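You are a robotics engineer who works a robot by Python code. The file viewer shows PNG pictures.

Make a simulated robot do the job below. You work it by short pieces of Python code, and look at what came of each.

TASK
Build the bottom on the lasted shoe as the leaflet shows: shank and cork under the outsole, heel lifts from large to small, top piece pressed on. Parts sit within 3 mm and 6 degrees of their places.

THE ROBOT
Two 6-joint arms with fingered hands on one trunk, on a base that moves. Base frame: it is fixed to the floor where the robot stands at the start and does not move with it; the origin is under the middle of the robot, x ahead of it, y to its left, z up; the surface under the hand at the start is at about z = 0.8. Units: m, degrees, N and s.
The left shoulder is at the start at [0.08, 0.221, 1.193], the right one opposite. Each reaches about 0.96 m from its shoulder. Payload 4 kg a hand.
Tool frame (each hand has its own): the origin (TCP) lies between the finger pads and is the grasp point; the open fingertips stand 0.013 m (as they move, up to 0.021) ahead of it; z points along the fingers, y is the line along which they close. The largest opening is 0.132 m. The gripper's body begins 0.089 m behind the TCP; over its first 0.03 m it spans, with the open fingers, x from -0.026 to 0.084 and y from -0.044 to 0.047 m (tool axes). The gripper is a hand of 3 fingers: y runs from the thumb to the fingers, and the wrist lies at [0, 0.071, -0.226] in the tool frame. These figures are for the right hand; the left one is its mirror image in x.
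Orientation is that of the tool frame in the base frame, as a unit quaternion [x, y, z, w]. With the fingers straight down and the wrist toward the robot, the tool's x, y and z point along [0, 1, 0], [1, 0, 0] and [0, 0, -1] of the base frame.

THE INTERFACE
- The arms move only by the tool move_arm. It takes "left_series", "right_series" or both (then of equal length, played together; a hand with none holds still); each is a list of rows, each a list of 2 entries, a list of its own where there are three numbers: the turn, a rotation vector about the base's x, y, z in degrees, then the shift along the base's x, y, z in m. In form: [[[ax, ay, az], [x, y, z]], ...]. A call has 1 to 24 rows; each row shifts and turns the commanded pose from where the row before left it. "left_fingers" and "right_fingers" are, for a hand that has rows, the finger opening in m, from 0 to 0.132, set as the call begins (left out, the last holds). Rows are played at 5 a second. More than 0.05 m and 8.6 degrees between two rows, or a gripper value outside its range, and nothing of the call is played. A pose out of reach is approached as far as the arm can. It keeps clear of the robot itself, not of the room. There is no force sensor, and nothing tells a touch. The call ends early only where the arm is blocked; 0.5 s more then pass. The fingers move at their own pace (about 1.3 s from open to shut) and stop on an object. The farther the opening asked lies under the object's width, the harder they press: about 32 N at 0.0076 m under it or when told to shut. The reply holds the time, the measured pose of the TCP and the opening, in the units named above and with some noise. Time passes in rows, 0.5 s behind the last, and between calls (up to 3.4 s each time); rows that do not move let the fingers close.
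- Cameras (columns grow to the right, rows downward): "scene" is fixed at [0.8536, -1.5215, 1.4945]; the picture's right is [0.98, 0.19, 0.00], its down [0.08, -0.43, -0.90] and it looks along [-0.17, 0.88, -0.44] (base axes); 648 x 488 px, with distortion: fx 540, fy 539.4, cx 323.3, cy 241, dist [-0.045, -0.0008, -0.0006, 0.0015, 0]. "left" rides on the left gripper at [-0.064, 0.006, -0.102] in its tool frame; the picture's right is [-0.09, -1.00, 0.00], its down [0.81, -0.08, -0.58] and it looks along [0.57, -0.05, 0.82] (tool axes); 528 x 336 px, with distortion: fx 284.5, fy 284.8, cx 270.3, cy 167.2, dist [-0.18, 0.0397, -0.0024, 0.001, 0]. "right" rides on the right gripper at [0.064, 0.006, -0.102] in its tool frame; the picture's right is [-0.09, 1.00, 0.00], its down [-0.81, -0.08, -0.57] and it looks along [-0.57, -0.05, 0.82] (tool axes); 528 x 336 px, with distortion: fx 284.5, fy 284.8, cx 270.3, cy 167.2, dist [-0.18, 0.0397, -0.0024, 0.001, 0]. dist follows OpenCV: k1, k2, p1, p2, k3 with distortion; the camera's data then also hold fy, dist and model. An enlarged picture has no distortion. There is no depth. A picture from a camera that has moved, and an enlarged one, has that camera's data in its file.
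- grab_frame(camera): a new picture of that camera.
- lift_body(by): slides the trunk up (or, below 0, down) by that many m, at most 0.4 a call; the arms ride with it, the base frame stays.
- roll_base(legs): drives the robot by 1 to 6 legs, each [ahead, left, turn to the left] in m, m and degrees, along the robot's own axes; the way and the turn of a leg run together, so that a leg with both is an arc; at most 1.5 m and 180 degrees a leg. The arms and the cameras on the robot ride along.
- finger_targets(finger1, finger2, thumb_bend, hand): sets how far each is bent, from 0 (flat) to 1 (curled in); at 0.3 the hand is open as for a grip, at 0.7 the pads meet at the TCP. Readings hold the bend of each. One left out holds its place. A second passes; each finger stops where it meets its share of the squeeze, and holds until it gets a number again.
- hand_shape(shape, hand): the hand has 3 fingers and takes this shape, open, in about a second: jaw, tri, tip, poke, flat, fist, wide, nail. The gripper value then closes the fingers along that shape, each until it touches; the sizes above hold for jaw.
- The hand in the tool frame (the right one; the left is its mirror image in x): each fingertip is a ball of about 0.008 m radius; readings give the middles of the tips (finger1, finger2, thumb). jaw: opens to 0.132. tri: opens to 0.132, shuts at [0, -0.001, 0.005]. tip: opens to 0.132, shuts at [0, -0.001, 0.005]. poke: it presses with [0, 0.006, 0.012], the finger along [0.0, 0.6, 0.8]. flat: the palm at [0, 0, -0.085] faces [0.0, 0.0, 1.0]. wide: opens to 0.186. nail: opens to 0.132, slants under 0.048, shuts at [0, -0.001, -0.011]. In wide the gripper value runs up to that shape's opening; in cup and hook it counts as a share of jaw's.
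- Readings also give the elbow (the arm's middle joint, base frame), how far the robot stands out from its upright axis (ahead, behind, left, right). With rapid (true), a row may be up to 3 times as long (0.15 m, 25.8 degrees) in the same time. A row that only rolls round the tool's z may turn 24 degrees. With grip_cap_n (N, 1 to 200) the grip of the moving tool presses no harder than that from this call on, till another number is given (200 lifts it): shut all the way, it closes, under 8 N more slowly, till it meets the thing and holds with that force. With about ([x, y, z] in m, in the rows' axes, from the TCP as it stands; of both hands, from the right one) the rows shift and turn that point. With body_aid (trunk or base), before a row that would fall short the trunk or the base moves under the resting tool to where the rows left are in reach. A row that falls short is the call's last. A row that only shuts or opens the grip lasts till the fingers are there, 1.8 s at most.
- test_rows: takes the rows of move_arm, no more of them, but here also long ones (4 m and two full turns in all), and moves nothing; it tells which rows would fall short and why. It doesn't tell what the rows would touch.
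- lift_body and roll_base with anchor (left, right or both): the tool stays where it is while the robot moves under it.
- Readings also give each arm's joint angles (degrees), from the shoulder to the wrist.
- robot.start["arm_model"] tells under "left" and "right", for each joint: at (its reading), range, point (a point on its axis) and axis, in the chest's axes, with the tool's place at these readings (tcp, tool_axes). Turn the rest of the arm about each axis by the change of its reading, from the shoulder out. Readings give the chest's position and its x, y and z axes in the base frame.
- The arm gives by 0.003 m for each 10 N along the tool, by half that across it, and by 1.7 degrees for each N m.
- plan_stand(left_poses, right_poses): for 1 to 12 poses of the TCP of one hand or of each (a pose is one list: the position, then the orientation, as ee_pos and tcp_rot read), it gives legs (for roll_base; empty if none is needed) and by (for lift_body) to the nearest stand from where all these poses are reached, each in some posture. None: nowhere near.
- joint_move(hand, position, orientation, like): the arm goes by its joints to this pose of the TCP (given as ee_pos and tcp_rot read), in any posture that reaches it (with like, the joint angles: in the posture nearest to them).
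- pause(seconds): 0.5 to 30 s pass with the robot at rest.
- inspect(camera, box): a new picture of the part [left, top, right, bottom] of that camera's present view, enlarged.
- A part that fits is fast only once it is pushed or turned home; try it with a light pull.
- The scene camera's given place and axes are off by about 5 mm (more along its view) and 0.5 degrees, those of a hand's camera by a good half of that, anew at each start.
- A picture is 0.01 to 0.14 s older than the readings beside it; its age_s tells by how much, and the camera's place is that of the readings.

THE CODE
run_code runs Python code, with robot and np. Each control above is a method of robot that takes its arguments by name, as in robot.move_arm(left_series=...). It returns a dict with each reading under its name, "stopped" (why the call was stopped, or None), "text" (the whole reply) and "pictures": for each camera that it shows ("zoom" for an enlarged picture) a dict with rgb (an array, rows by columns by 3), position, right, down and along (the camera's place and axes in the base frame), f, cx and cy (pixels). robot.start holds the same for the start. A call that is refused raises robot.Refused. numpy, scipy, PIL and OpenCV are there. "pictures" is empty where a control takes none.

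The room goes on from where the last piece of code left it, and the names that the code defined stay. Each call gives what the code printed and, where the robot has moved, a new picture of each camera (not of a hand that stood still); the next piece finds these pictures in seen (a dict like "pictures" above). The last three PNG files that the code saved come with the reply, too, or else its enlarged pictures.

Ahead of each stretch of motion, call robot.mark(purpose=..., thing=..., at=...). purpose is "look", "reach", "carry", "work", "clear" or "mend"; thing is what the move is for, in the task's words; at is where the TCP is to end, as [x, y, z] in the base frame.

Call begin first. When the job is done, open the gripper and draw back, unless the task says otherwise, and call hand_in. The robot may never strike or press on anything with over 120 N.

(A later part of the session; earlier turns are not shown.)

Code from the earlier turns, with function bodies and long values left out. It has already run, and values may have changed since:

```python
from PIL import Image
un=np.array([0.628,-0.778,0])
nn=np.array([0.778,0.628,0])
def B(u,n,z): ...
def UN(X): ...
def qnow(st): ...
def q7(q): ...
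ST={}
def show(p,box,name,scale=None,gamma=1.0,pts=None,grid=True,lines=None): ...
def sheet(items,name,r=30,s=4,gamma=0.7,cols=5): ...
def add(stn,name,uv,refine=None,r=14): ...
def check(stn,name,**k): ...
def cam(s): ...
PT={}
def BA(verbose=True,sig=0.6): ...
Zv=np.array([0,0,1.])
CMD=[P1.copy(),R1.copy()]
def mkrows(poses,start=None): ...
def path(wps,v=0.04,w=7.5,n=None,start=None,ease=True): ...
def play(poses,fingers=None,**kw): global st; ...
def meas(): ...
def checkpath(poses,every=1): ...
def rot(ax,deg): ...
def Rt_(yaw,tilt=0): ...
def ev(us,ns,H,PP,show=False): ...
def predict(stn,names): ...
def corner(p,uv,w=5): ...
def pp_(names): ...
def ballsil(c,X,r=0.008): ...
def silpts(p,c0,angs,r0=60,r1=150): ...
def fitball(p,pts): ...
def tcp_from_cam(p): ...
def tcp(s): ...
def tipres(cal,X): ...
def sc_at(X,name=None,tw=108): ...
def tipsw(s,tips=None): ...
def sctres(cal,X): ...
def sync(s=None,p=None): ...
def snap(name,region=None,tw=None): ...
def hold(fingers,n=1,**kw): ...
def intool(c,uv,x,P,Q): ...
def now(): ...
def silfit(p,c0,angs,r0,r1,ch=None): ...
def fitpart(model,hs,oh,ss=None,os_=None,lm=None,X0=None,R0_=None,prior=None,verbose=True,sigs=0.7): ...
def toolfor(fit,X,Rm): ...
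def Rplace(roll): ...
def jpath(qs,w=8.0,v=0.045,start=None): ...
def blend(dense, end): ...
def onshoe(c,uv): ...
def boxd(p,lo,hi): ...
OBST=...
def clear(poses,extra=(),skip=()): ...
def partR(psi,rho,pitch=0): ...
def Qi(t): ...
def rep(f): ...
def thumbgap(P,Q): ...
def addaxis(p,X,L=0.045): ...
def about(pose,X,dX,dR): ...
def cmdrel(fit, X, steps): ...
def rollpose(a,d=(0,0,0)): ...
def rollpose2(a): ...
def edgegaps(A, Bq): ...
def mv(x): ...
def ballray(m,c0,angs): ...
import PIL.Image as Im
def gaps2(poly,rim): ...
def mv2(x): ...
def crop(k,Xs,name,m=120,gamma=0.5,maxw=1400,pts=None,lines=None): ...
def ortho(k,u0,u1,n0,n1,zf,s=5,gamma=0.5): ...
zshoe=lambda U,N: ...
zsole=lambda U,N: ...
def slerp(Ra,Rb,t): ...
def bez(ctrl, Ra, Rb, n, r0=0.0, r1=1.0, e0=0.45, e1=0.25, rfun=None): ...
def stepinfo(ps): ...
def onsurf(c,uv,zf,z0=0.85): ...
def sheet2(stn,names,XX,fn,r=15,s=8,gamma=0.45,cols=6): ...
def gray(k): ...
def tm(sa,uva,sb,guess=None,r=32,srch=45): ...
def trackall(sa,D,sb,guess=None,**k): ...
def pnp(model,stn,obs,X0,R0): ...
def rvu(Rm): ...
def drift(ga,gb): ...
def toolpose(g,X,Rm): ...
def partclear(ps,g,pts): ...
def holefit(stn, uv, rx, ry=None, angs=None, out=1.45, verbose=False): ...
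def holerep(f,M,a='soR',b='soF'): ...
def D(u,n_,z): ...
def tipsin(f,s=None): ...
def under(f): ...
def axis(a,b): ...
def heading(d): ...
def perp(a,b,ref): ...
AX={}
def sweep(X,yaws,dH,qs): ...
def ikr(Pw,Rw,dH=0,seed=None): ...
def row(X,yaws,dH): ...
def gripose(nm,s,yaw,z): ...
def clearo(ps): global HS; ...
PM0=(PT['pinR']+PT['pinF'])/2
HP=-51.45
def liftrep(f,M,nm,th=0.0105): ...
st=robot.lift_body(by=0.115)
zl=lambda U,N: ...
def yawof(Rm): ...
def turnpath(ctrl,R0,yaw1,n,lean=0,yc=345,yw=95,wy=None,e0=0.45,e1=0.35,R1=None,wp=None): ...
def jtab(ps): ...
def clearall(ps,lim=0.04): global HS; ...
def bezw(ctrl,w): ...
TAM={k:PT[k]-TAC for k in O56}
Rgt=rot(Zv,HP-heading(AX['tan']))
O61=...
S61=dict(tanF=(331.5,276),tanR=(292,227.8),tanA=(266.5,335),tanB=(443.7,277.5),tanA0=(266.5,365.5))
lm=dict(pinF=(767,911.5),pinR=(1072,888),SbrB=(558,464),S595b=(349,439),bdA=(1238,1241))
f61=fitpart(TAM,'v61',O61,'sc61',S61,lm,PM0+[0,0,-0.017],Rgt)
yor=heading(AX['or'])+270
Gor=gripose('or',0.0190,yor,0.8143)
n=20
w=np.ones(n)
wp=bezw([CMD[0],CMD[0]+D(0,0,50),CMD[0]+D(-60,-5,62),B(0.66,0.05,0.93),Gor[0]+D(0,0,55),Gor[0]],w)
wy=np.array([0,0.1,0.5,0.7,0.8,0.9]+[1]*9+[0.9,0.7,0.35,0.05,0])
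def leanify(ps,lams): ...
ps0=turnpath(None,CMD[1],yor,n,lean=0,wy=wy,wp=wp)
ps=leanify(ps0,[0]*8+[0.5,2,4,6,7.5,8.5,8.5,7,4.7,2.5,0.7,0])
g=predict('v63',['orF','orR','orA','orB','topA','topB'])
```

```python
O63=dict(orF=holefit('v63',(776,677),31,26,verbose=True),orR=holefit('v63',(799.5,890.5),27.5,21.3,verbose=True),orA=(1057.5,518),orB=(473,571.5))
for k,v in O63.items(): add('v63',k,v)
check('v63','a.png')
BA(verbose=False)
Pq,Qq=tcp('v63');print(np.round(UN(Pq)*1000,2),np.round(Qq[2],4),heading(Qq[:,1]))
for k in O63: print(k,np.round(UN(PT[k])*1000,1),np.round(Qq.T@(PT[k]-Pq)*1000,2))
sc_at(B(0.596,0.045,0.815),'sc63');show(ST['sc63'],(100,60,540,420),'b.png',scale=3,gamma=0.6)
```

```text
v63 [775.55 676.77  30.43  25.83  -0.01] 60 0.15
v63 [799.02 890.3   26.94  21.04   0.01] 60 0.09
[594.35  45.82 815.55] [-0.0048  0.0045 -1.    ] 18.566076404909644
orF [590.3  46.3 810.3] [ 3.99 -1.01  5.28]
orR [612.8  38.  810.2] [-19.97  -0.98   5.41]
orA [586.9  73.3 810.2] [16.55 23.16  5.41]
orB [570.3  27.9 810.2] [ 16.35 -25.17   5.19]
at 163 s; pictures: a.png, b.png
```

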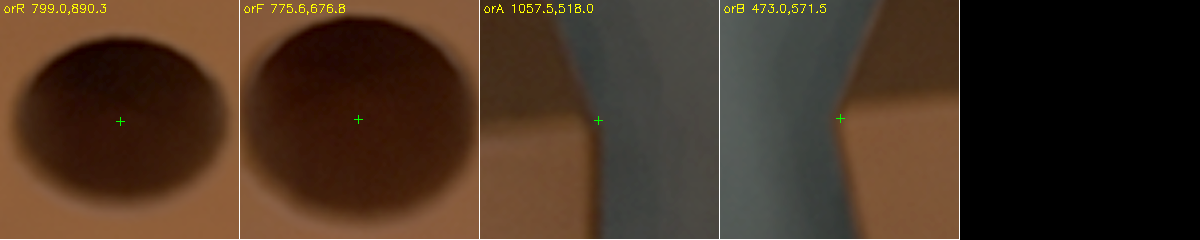

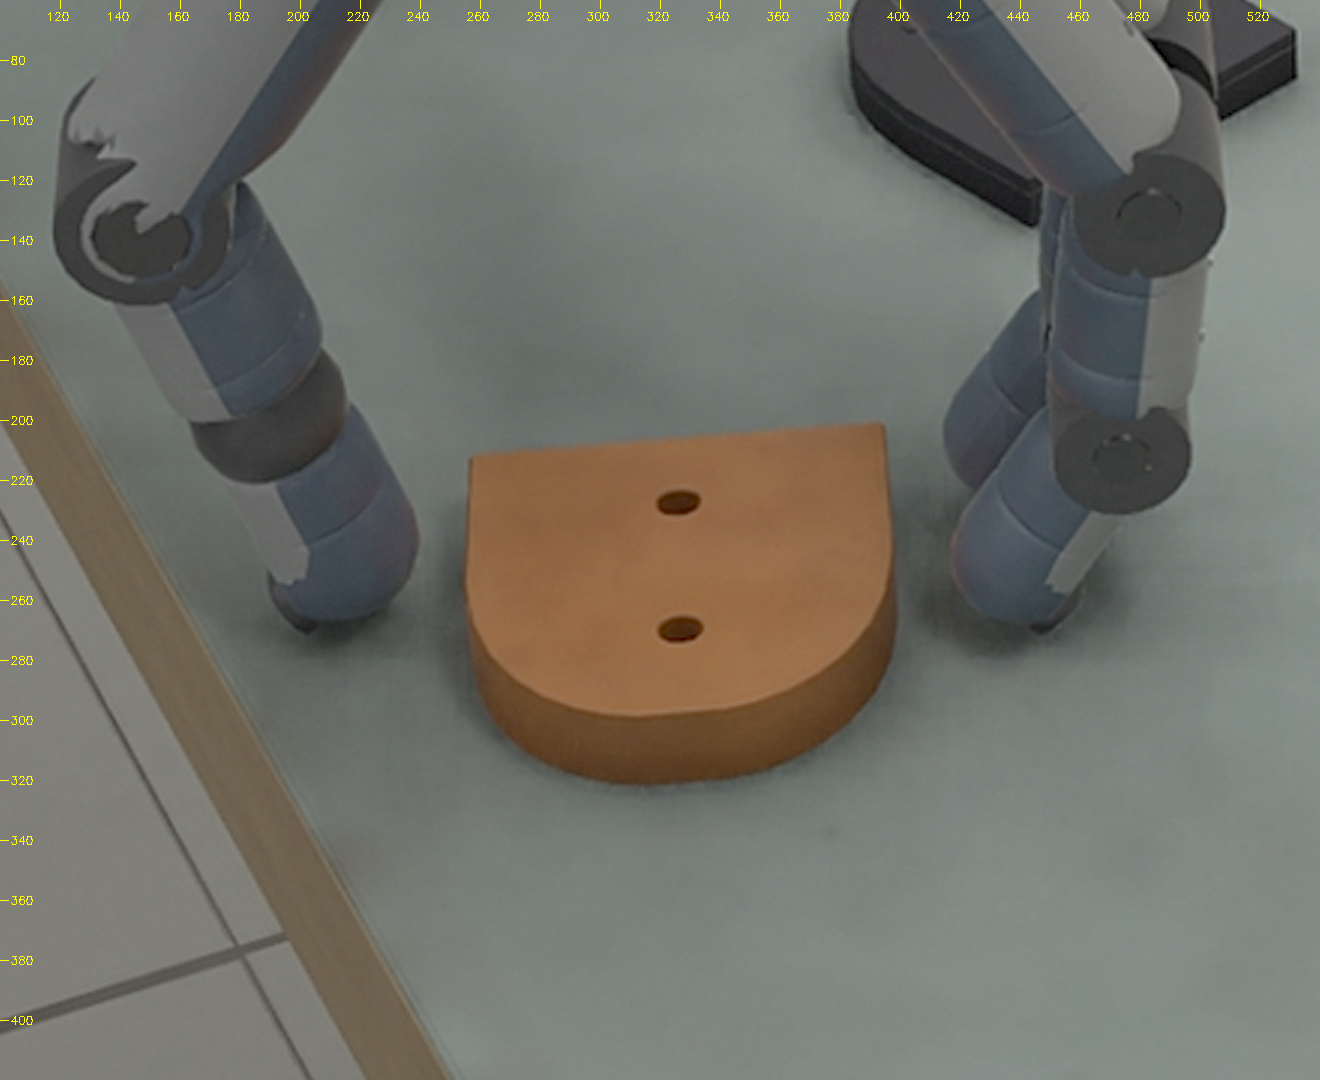

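```python
ORC=(PT['orR']+PT['orF'])/2
ORM={k:PT[k]-ORC for k in O63}
for k in ('orA','orB'): ORM[k+'0']=ORM[k]-[0,0,0.0101]
tgt=[CMD[0]+Qq[:,1]*-0.0010+Qq[:,0]*-0.0006+D(0,0,-1.6),CMD[1]]
play([tgt]*5,fingers=0.040,grip_cap_n=5)
snap('v64',(130,20,430,250))
O64=trackall('v63',O63,'v64',srch=30)
O64['orF']=holefit('v64',O64['orF'],31,26);O64['orR']=holefit('v64',O64['orR'],27.5,21.3)
g64=pnp(ORM,'v64',O64,ORC,np.eye(3));print(np.round(g64['Xt']*1000,2),rvu(g64['R']),g64['rms'])
Im.fromarray((255*(ST['v64']['rgb']/255.)**0.7).astype(np.uint8)).save('a.png')
sc_at(B(0.596,0.045,0.815),'sc64');show(ST['sc64'],(180,140,480,340),'b.png',scale=4.5,gamma=0.6)
```

```text
t 164.1 stopped None UN [0.5944 0.0441 0.815 ] rot [ 0.0049 -0.0035 -1.    ] yaw 18.55 grip 0.0458 q [  44.9    6.9   65.9  -10.6 -111.1  -15.7] H 1.5452
   tips [[0.0123, 0.0311, 0.0048], [-0.012, 0.0314, 0.005], [-0.0001, -0.0312, 0.0038]] [0.56, 0.56, 0.56] | 
   meas-cmd mm(u,n,z) [-0.63  0.59  2.3 ] deg [ 0.09 -0.33 -0.11]
v64 (1250, 1676, 3) tcp [594.0357  44.0458 814.5075] cmd [595.0154  43.4845 812.6984]
orF [786.9 680.6] 0.99 | orR [811.6 895.3] 1.0 | orA [1028.  522.] 0.55 | orB [480.  576.4] 0.96 | 
[-9.49 -0.93  6.86] [ 9.12 -6.23  5.26] 7.0419540031119086
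at 164 s; pictures: scene, right, a.png, b.png
```

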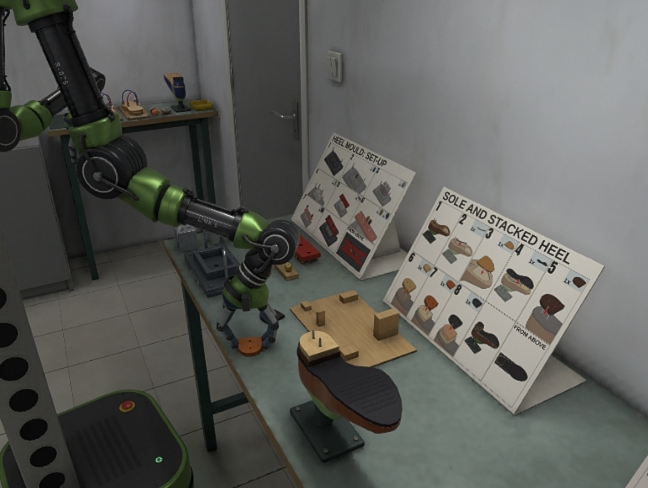

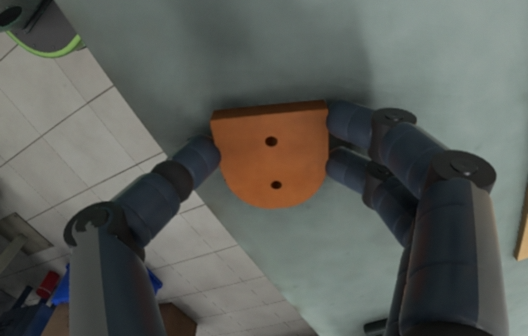

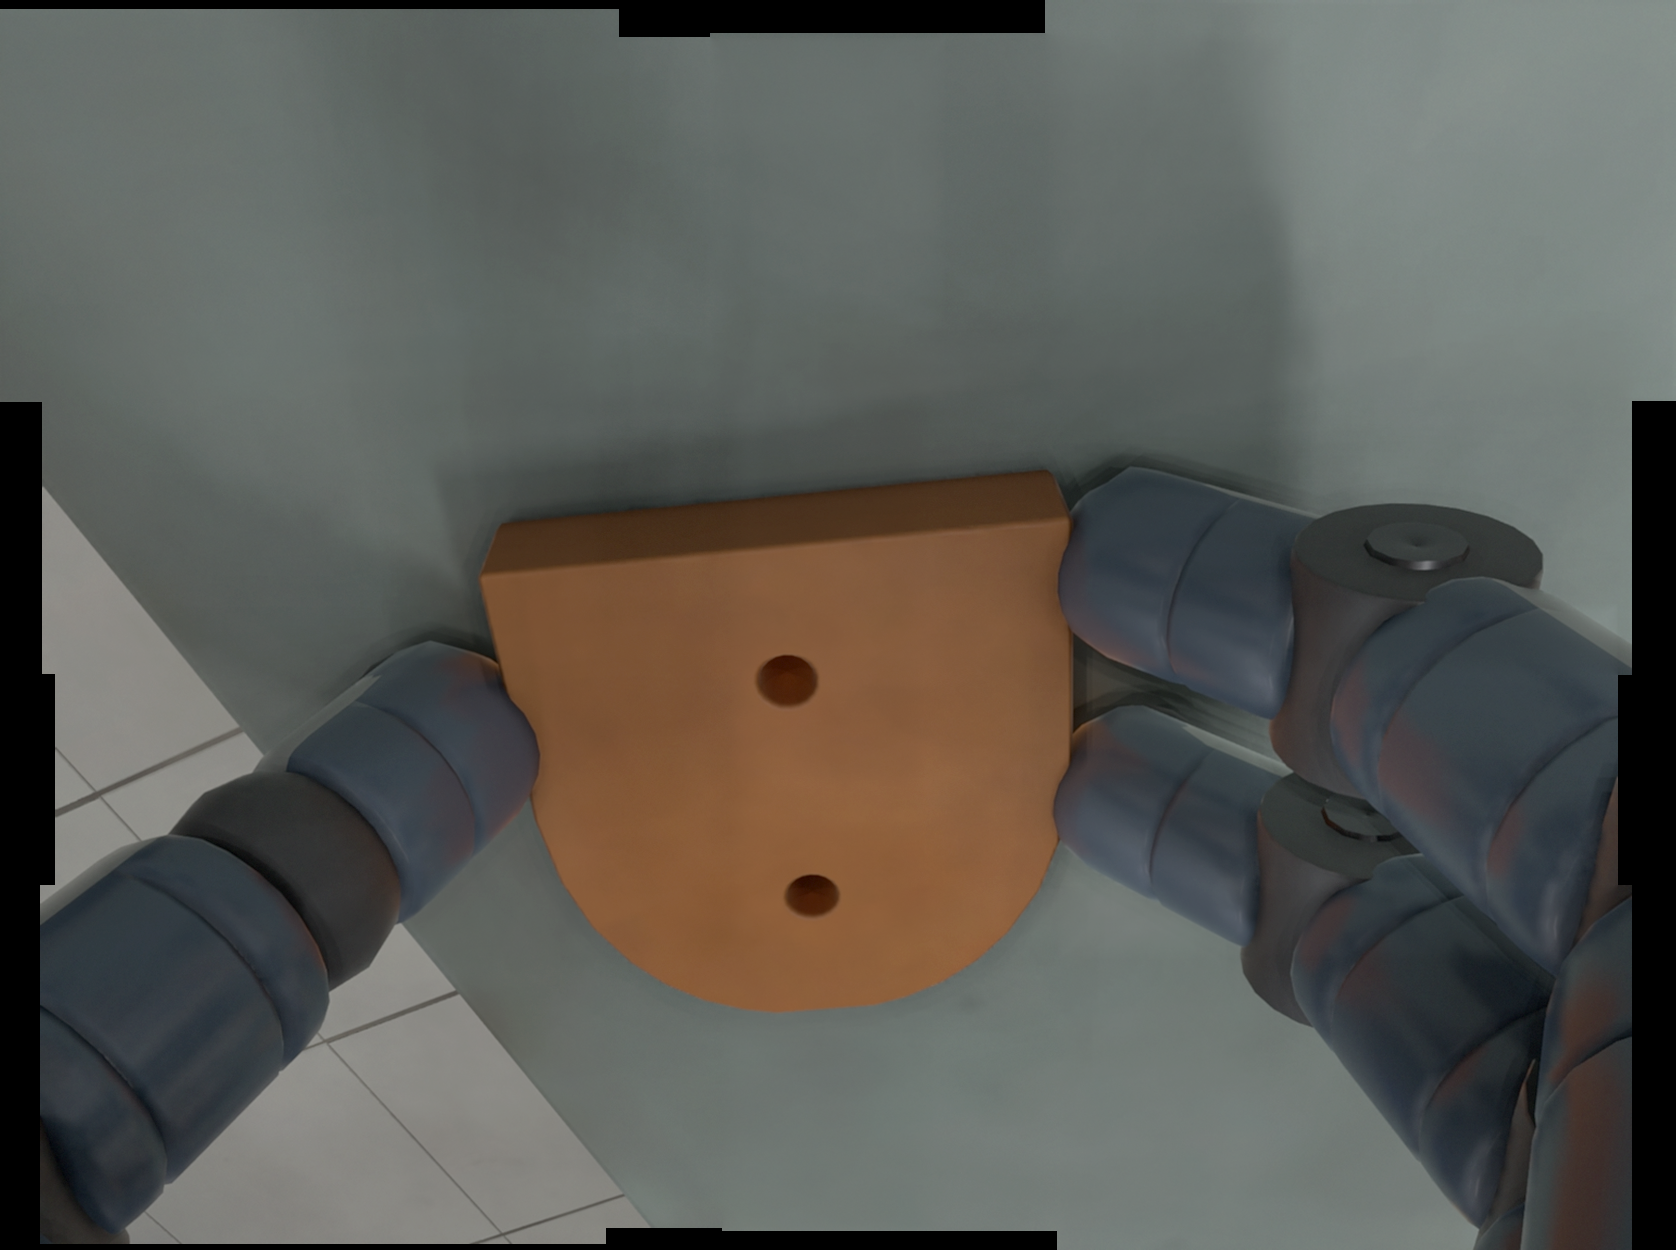

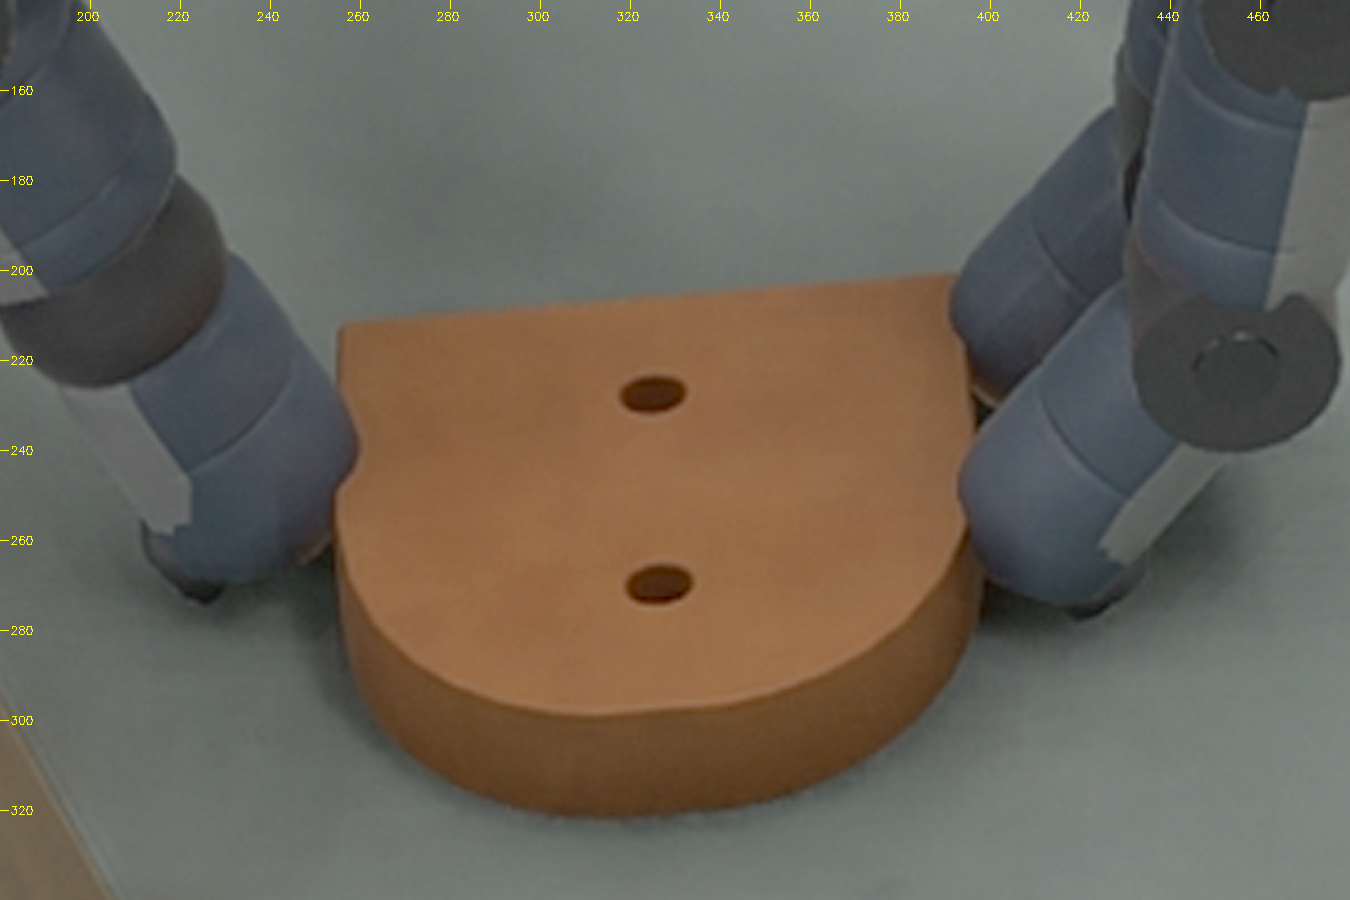

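```python
O64['orA']=np.array([1071.5,517.3])
g64=pnp(ORM,'v64',O64,ORC,np.eye(3));print(np.round(g64['Xt']*1000,2),rvu(g64['R']),g64['rms'])
del OBST['orange']
Rgo=rot(Zv,HP-heading(AX['or']))
g64['Rt']=g64['Q'].T@rot(Zv,rvu(g64['R'])[2])
hov=toolpose(g64,PM0+[0,0,0.0101+0.0040],rot(nn,1.5)@Rgo)
print(np.round(UN(hov[0])*1000,1),yawof(hov[1]))
n=24
w=np.interp(np.arange(n),[0,2,8,14,19,21,23],[0.45,0.4,0.6,1.4,1.4,0.8,0.25])
wp=bezw([CMD[0],CMD[0]+D(0,0,28),B(0.675,0.065,0.865),B(0.735,0.076,1.02),hov[0]+D(-14,0,34),hov[0]],w)
wy=np.array([0.1,0.7]+[1]*18+[0.8,0.45,0.1,0])
ps0=turnpath(None,CMD[1],yawof(hov[1]),n,lean=0,wy=wy,wp=wp,R1=hov[1])
lam=np.interp(np.arange(n),[0,1,3,6,10,13,17,20,23],[0.8,2.2,5,7.5,7.5,5.5,1.5,0,0])
ps=leanify(ps0,lam)
jtab(ps);print(max(s[1] for s in stepinfo(ps)),max(s[0] for s in stepinfo(ps)));print(clearall(ps))
LP=np.array([AX['or']*s+np.cross(Zv,AX['or'])*w_+[0,0,-0.0101] for s in (-0.028,-0.012,0.012,0.0245) for w_ in (-0.0242,0,0.0242)])
print({k:v for k,v in partclear(ps,g64,LP).items() if v[0]<0.05})
```

```text
[-7.61  0.11  3.9 ] [-0.4   0.13  0.47] 0.22436104484720554
[848.   75.7 998.4] 218.04185139338279
0 [596  44 821] 378 lean 0.8 [  45    7   68  -10 -112  -16] 
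1 [599  45 827] 372 lean 2.1 [  46    6   70   -7 -113  -11] 
2 [603  46 833] 364 lean 3.5 [  48    5   72   -3 -114   -5] 
3 [608  47 838] 356 lean 4.8 [  50    5   74    1 -114    2] 
4 [614  49 844] 348 lean 5.6 [  52    5   75    6 -114    8] 
5 [621  50 849] 340 lean 6.4 [  54    5   76   10 -113   14] 
6 [629  52 855] 332 lean 7.1 [  56    4   77   14 -112   20] 
7 [636  54 860] 324 lean 7.0 [  58    5   77   18 -111   27] 
8 [645  56 867] 316 lean 7.0 [  59    5   78   22 -110   33] 
9 [654  59 875] 308 lean 6.9 [  61    5   79   26 -109   40] 
10 [665  62 885] 300 lean 6.8 [  63    6   80   30 -108   46] 
11 [676  64 899] 292 lean 6.1 [  64    6   81   33 -107   54] 
12 [688  67 915] 285 lean 5.4 [  65    7   83   36 -106   61] 
13 [700  69 933] 277 lean 4.6 [  67    8   85   38 -105   69] 
14 [713  71 954] 269 lean 3.6 [  68    9   87   40 -104   78] 
15 [728  73 974] 261 lean 2.5 [  69   10   89   41 -102   86] 
16 [744  74 992] 253 lean 1.5 [  70   12   90   42 -101   94] 
17 [ 764   75 1007] 245 lean 0.8 [ 71  14  89  41 -98 101] 
18 [ 786   75 1018] 237 lean 0.9 [ 72  16  88  40 -95 107] 
19 [ 810   76 1022] 229 lean 1.3 [ 73  18  86  39 -91 112] 
20 [ 829   76 1018] 222 lean 1.8 [ 73  20  82  37 -87 116] 
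21 [ 841   76 1010] 219 lean 1.8 [ 74  21  80  36 -84 118] 
22 [ 846   76 1002] 218 lean 1.8 [ 74  22  78  36 -82 117] 
23 [848  76 998] 218 lean 1.8 [ 74  22  77  36 -82 117] 
8.1 24.7
{'bench': (0.004, 0, (0, -0.042, 0.004)), 'heel': (0.02, 23, (0.012, 0.042, 0.005)), 'waist': (0.03, 23, (0.012, 0.042, 0.005)), 'pins': (0.03, 23, (-0.012, 0.042, 0.005)), 'heel2': (0.037, 23, (0.012, 0.042, 0.005))}
{'bench': (0.006, 0), 'heel': (0.02, 23), 'waist': (0.029, 23), 'pins': (0.002, 23), 'top': (0.049, 0), 'heel2': (0.037, 23)}
at 164 s; pictures: none, as the robot has not moved
```

```python
lam=np.interp(np.arange(n),[0,1,2,4,7,10,13,17,20,23],[1.3,3.6,5.8,8.6,9.3,8,5.5,1.5,0,0])
ps=leanify(ps0,lam)
mx=0;q=qnow(st) if qnow.__code__.co_argcount else qnow()
for p_,r_ in ps:
    q,e=ikr(p_,r_,0,q);mx=max(mx,abs(q[4]));assert e<1e-4
print('max J6',mx,max(s[1] for s in stepinfo(ps)));assert max(s[1] for s in stepinfo(ps))<8.55
robot.mark(purpose="carry",thing="smallest heel lift (orange)",at=[float(x) for x in np.round(hov[0]-[0,0,0.020],4)])
play(ps)
snap('v65',(130,20,430,300)); sc_at(B(0.845,0.076,0.975),'sc65')
Im.fromarray((255*(ST['v65']['rgb']/255.)**0.7).astype(np.uint8)).save('a.png')
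show(ST['sc65'],(100,20,540,380),'b.png',scale=3,gamma=0.6)
```

```text
max J6 112.09568379786286 8.2
t 169.2 stopped None UN [0.8486 0.0758 1.0001] rot [-0.0207  0.0168 -0.9996] yaw 217.9 grip 0.0452 q [ 73.9  21.3  77.8  36.2 -81.8 117.1] H 1.5453
   tips [[0.0123, 0.0311, 0.0048], [-0.012, 0.0314, 0.005], [-0.0001, -0.0312, 0.0038]] [0.56, 0.56, 0.57] | 
   meas-cmd mm(u,n,z) [0.62 0.11 1.7 ] deg [-0.12 -0.3  -0.14]
v65 (1538, 1677, 3) tcp [846.7812  76.3293 999.0089] cmd [847.9727  75.7046 998.4025]
at 169 s; pictures: scene, right, a.png, b.png
```

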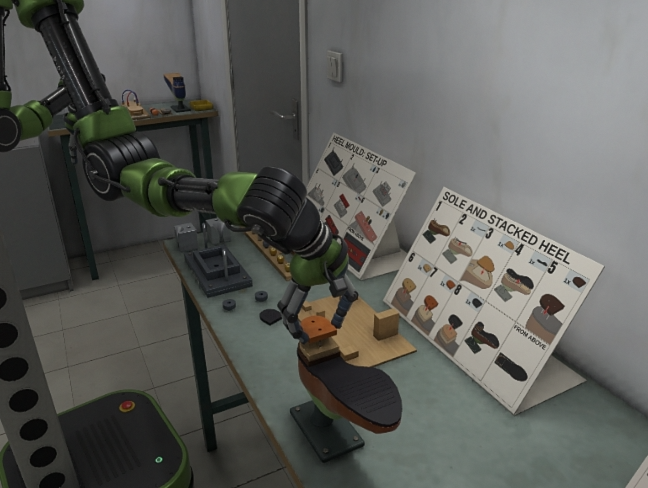

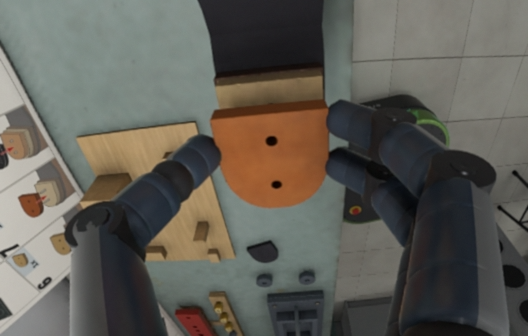

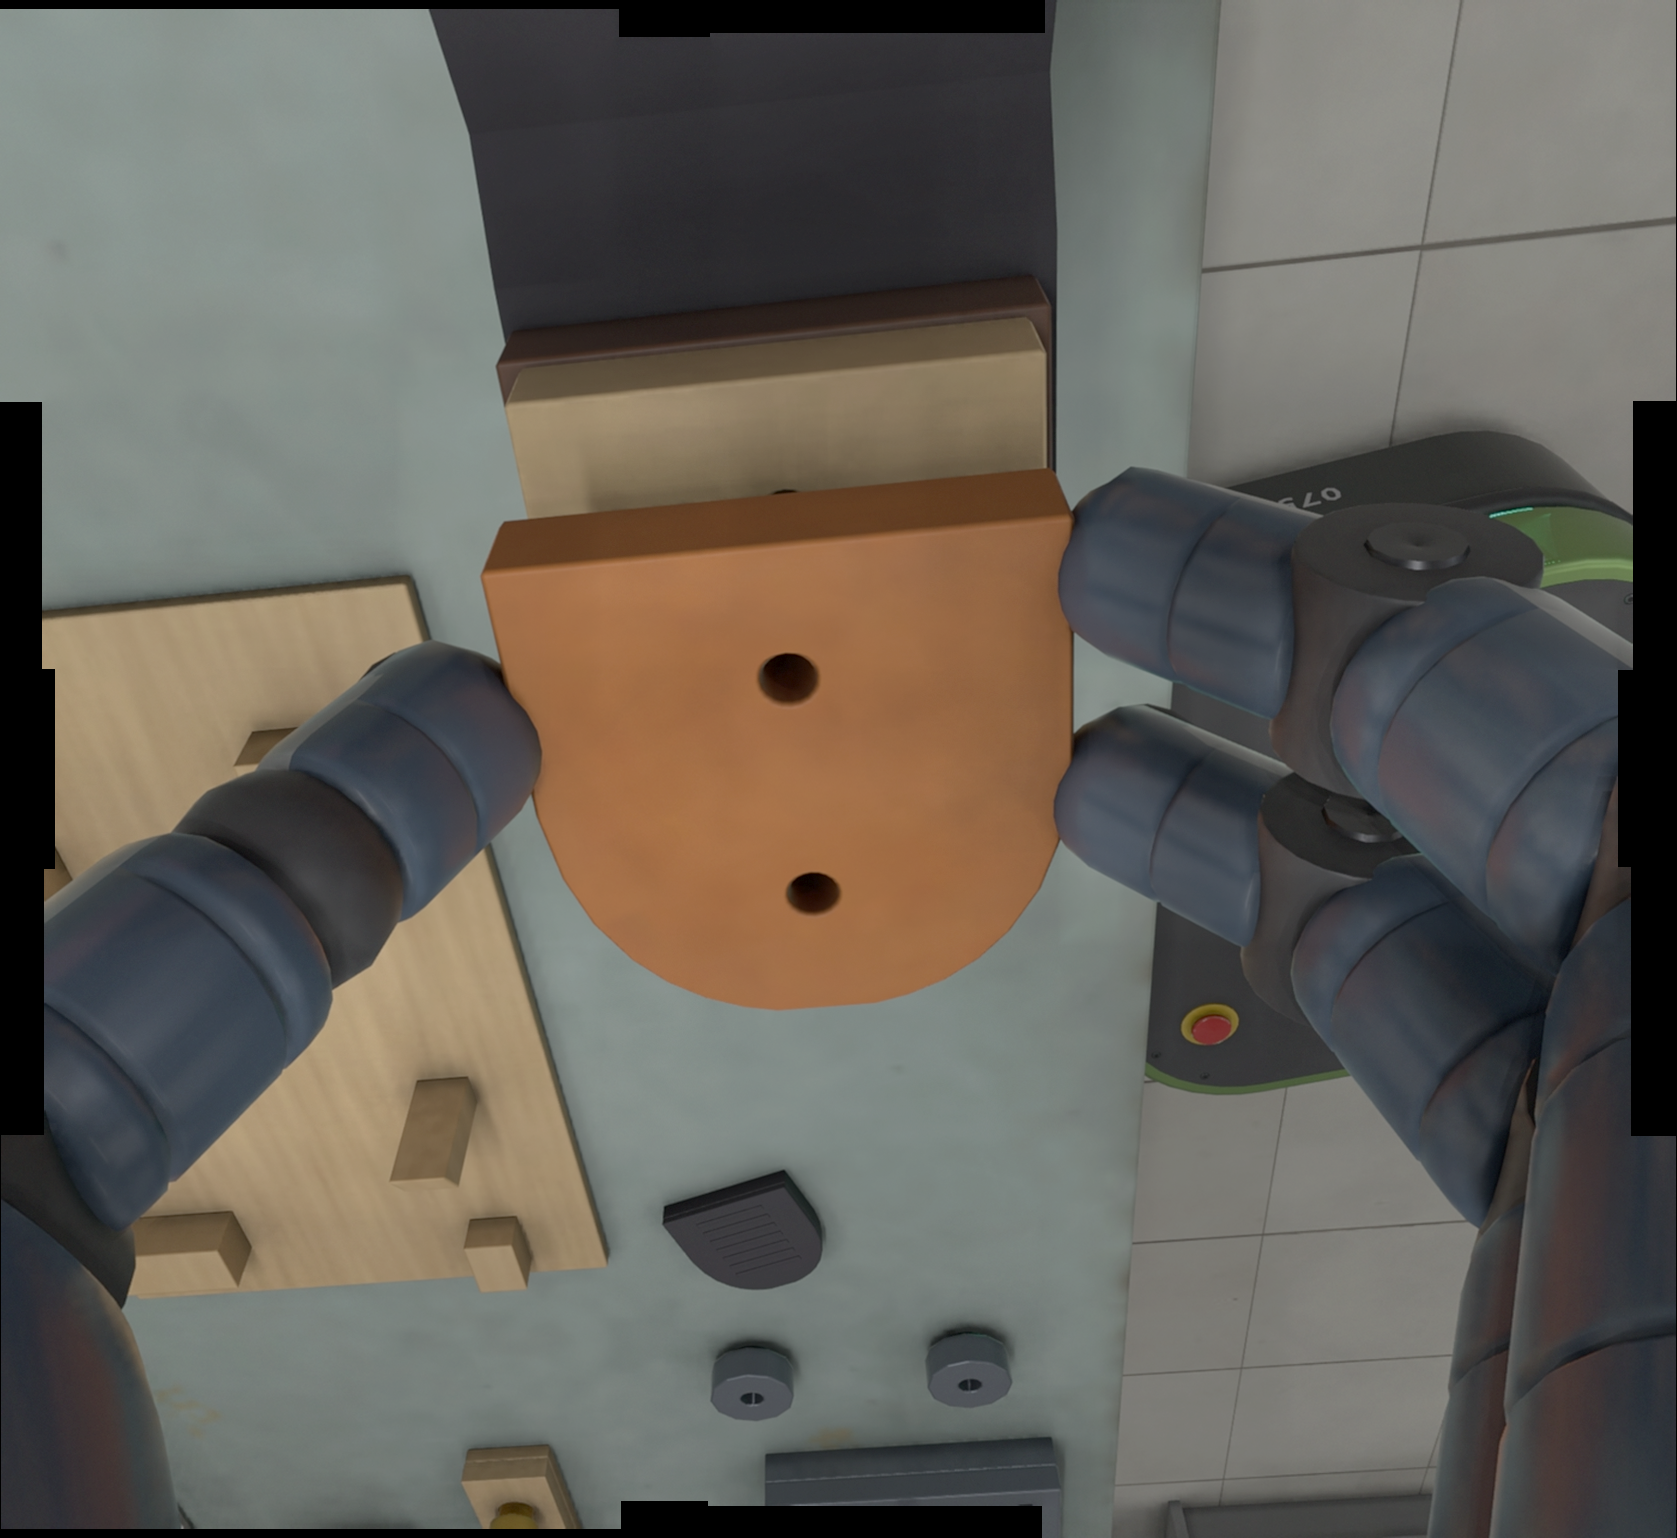

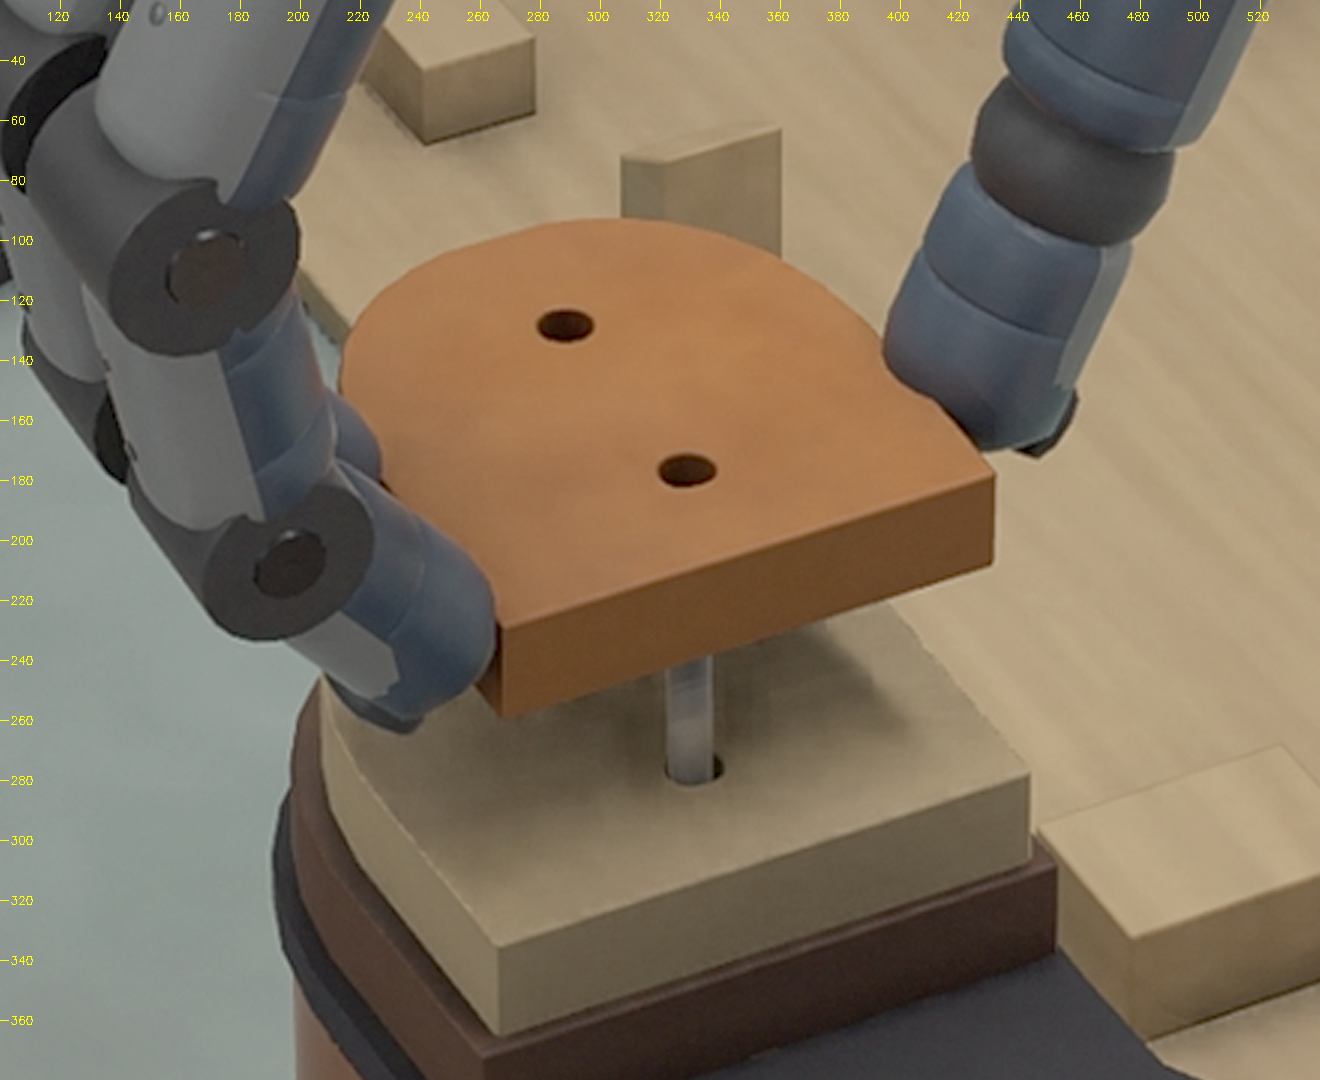

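```python
O65=dict(orF=holefit('v65',(788,678),31,26,verbose=True),orR=holefit('v65',(812.7,893),27.5,21.3,verbose=True),orA=(1072.5,515.5),orB=(482,575))
S65=dict(orF=holefit('sc65',(329,176.7),9.8,5.6,verbose=True),orR=holefit('sc65',(288.5,128.3),9.6,5.4,verbose=True),orA=(267.7,229),orB=(431.3,178.5),orA0=(267.7,259.5),orB0=(431,208))
lm=dict(SbrA=(496.5,365.5),SbrB=(1050,305),StanB=(505,404.5),StanA=(1046.5,351),S595a=(469,133),S595b=(1050,71),bdB=(408,583),topB=(784,1186),bdC=(607,1268))
sheet([(k,ST['v65'],v) for k,v in list(O65.items())+list(lm.items())],'a.png',r=25,s=4,gamma=0.5,cols=7)
sheet([(k,ST['sc65'],v) for k,v in S65.items()],'b.png',r=15,s=8,gamma=0.5,cols=6)
f65=fitpart(ORM,'v65',O65,'sc65',S65,lm,PM0+[0,0,0.015],Rgo)
liftrep(f65,ORM,'or',0.010)
```

```text
v65 [787.97 678.46  30.8   25.83   0.  ] 60 0.14
v65 [812.82 893.18  27.35  21.13   0.02] 60 0.07
sc65 [328.77 176.76   9.78   5.63   0.03] 60 0.07
sc65 [288.36 128.56   9.58   5.54   0.02] 60 0.04
part [839.44  76.05 996.12] +- [0.07 0.13 0.15] rot(roll u,pitch n,yaw) [  -1.23    0.4  -108.44] +- [0.29 0.3  0.18]
tcp [846.96  76.23 999.65] corr [ 0.04 -0.2   0.64] [ 0.02 -0.1  -0.01] res {'horF': [0.7, 1.0], 'horR': [1.3, 1.3], 'horA': [1.3, 1.4], 'horB': [-1.2, -0.1], 'lSbrA': [0.8, -1.0], 'lSbrB': [-0.6, -0.9], 'lStanB': [0.4, -0.7], 'lStanA': [-3.6, -1.6], 'lS595a': [1.6, -0.2], 'lS595b': [0.1, 1.1], 'lbdB': [-1.3, -0.2], 'ltopB': [0.1, 1.8], 'lbdC': [0.6, -1.5], 'sorF': [0.5, 0.4], 'sorR': [0.3, 0.5], 'sorA': [0.2, 0.1], 'sorB': [1.0, -0.5], 'sorA0': [0.2, 1.1], 'sorB0': [0.4, 1.0]}
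orR top - pin [-0.94  0.33 15.7 ]  bottom - pin [-1.12  0.28  5.7 ]
orF top - pin [-0.9   0.3  15.29]  bottom - pin [-1.09  0.24  5.29]
attitude error (about u,n,z) [-0.33  1.06  0.11]
at 169 s; pictures: a.png, b.png
```

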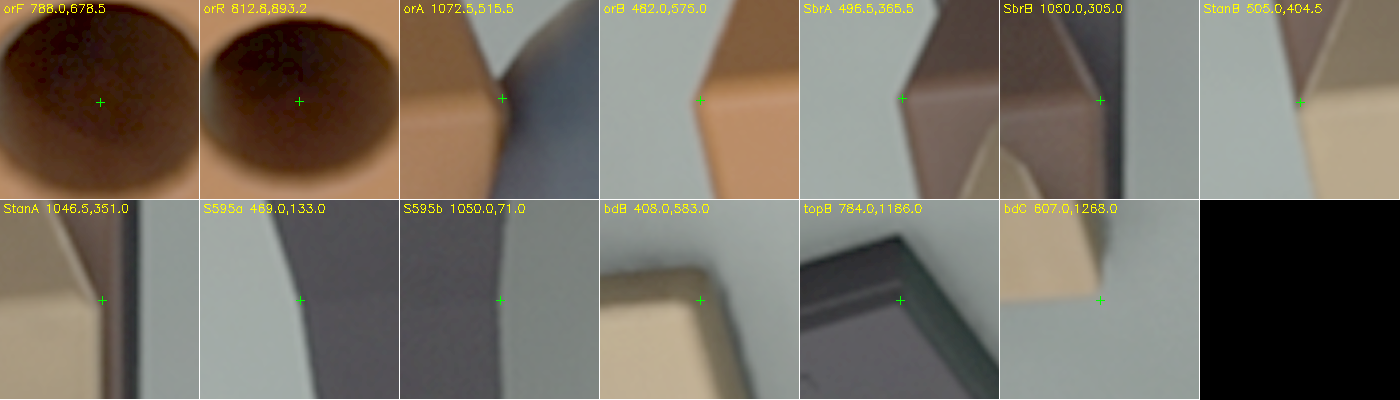

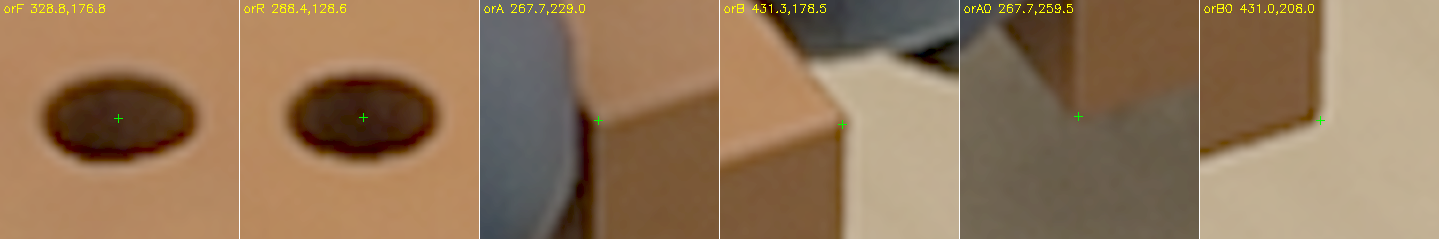

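```python
Xm=f65['X']+f65['R']@[0,0,-0.005]
p1=about(CMD,Xm,D(+1.0,-0.29,-1.2),rot(Zv,-0.1)@rot(nn,-0.9)@rot(un,0.3))
ps=[list(p1)]+[[p1[0]+D(0,0,-d),p1[1]] for d in (2.8,6,10.5,15)]
robot.mark(purpose='carry',thing='orange heel lift',at=[float(x) for x in ps[-1][0]+D(0,0,-5)])
play(ps)
snap('v66',(130,20,430,300));s66=sc_at(B(0.845,0.076,0.975),'sc66')
show(ST['v66'],None,'a.png') if False else None
Image.fromarray(ST['v66']['rgb']).save('a.png');Image.fromarray(ST['sc66']['rgb']).save('b.png')
```

```text
t 170.7 stopped None UN [0.8493 0.0755 0.983 ] rot [-0.0117  0.0124 -0.9999] yaw 217.9 grip 0.0452 q [ 74.   21.   75.4  36.4 -79.2 115. ] H 1.5453
   tips [[0.0123, 0.0311, 0.0048], [-0.012, 0.0314, 0.005], [-0.0001, -0.0312, 0.0038]] [0.56, 0.56, 0.57] | 
   meas-cmd mm(u,n,z) [0.49 0.11 0.66] deg [-0.18  0.08 -0.05]
v66 (1538, 1677, 3) tcp [849.3223  76.8568 982.9397] cmd [848.8563  75.3617 982.3353]
at 171 s; pictures: scene, right, a.png, b.png
```

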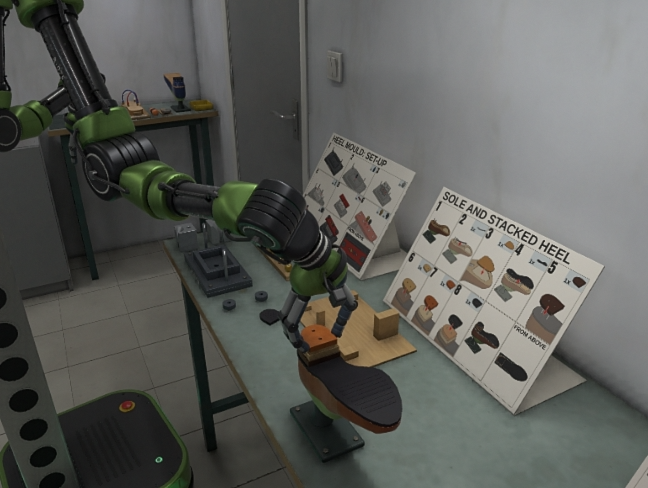

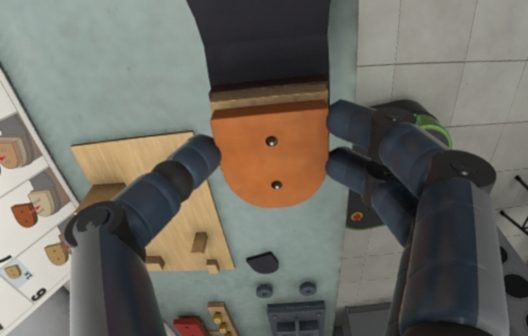

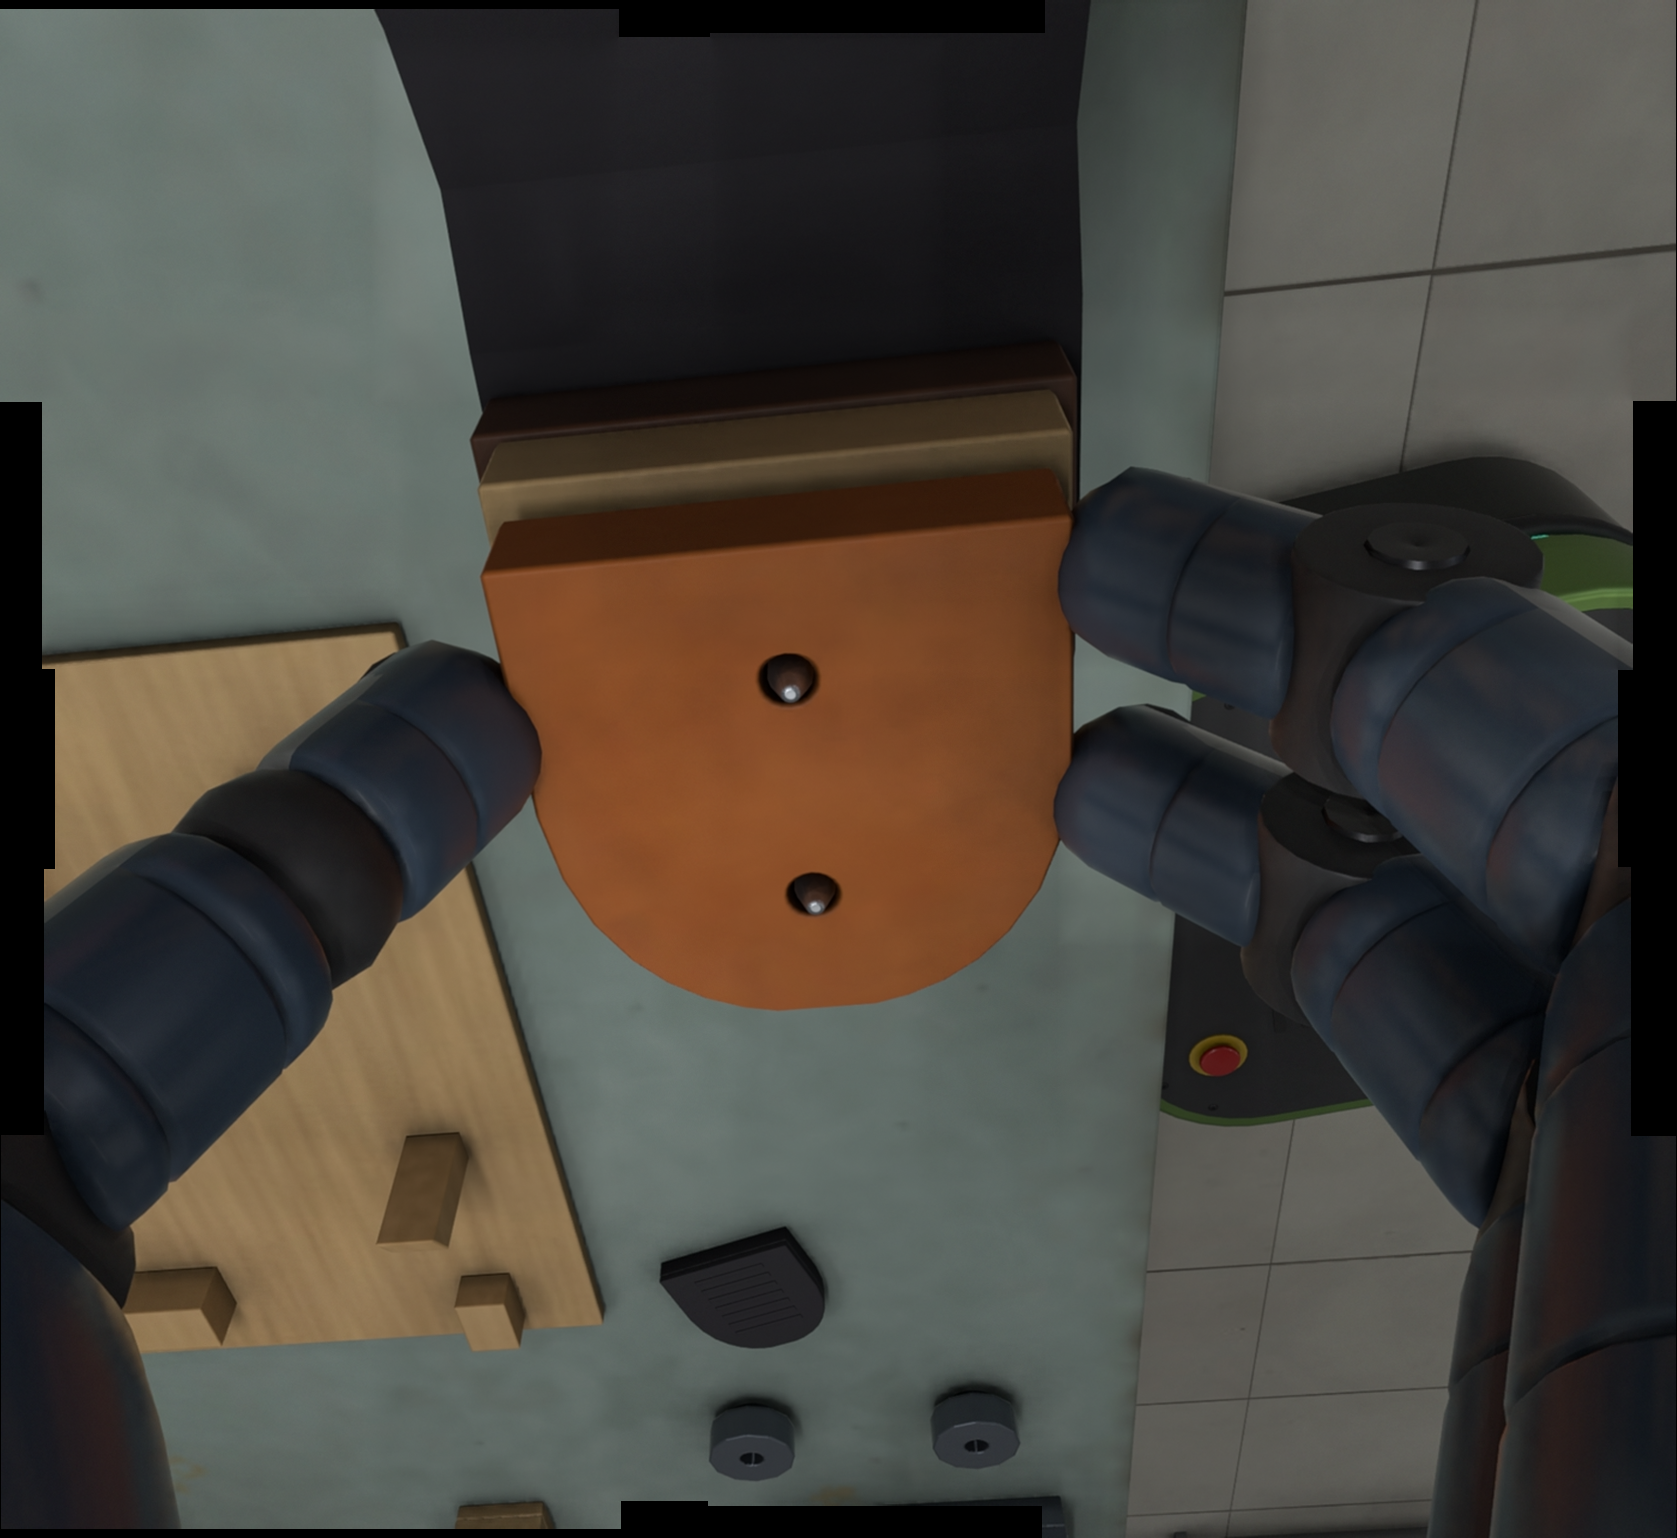

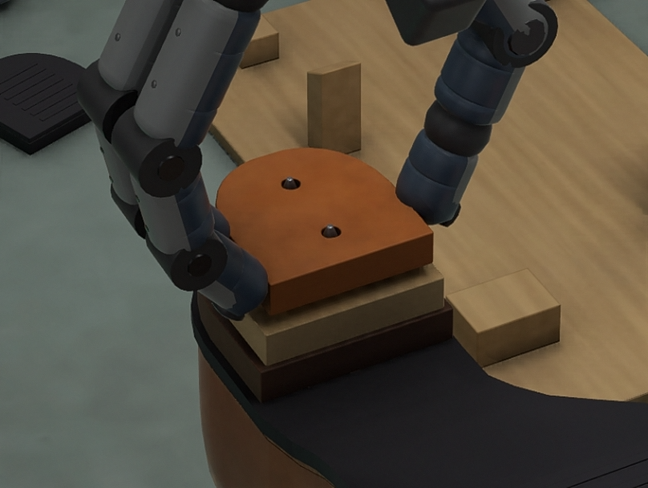

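```python
p0=[CMD[0].copy(),CMD[1].copy()]
play([[p0[0]+D(0,0,-d),p0[1]] for d in (2.5,4.3,5.1)])
snap('v67',(130,20,430,300));s67=sc_at(B(0.845,0.076,0.975),'sc67')
Image.fromarray(ST['v67']['rgb']).save('a.png');Image.fromarray(ST['sc67']['rgb']).save('b.png')
```

```text
t 171.4 stopped None UN [0.8494 0.0755 0.9791] rot [-0.0117  0.0124 -0.9999] yaw 217.9 grip 0.0452 q [ 73.9  21.   74.8  36.4 -78.6 114.6] H 1.5453
   tips [[0.0123, 0.0311, 0.0048], [-0.012, 0.0314, 0.005], [-0.0001, -0.0312, 0.0038]] [0.56, 0.56, 0.57] | 
   meas-cmd mm(u,n,z) [0.55 0.18 1.86] deg [-0.18  0.08 -0.05]
v67 (1538, 1677, 3) tcp [848.3279  75.2185 978.2681] cmd [848.8563  75.3617 977.2353]
at 171 s; pictures: scene, right, a.png, b.png
```

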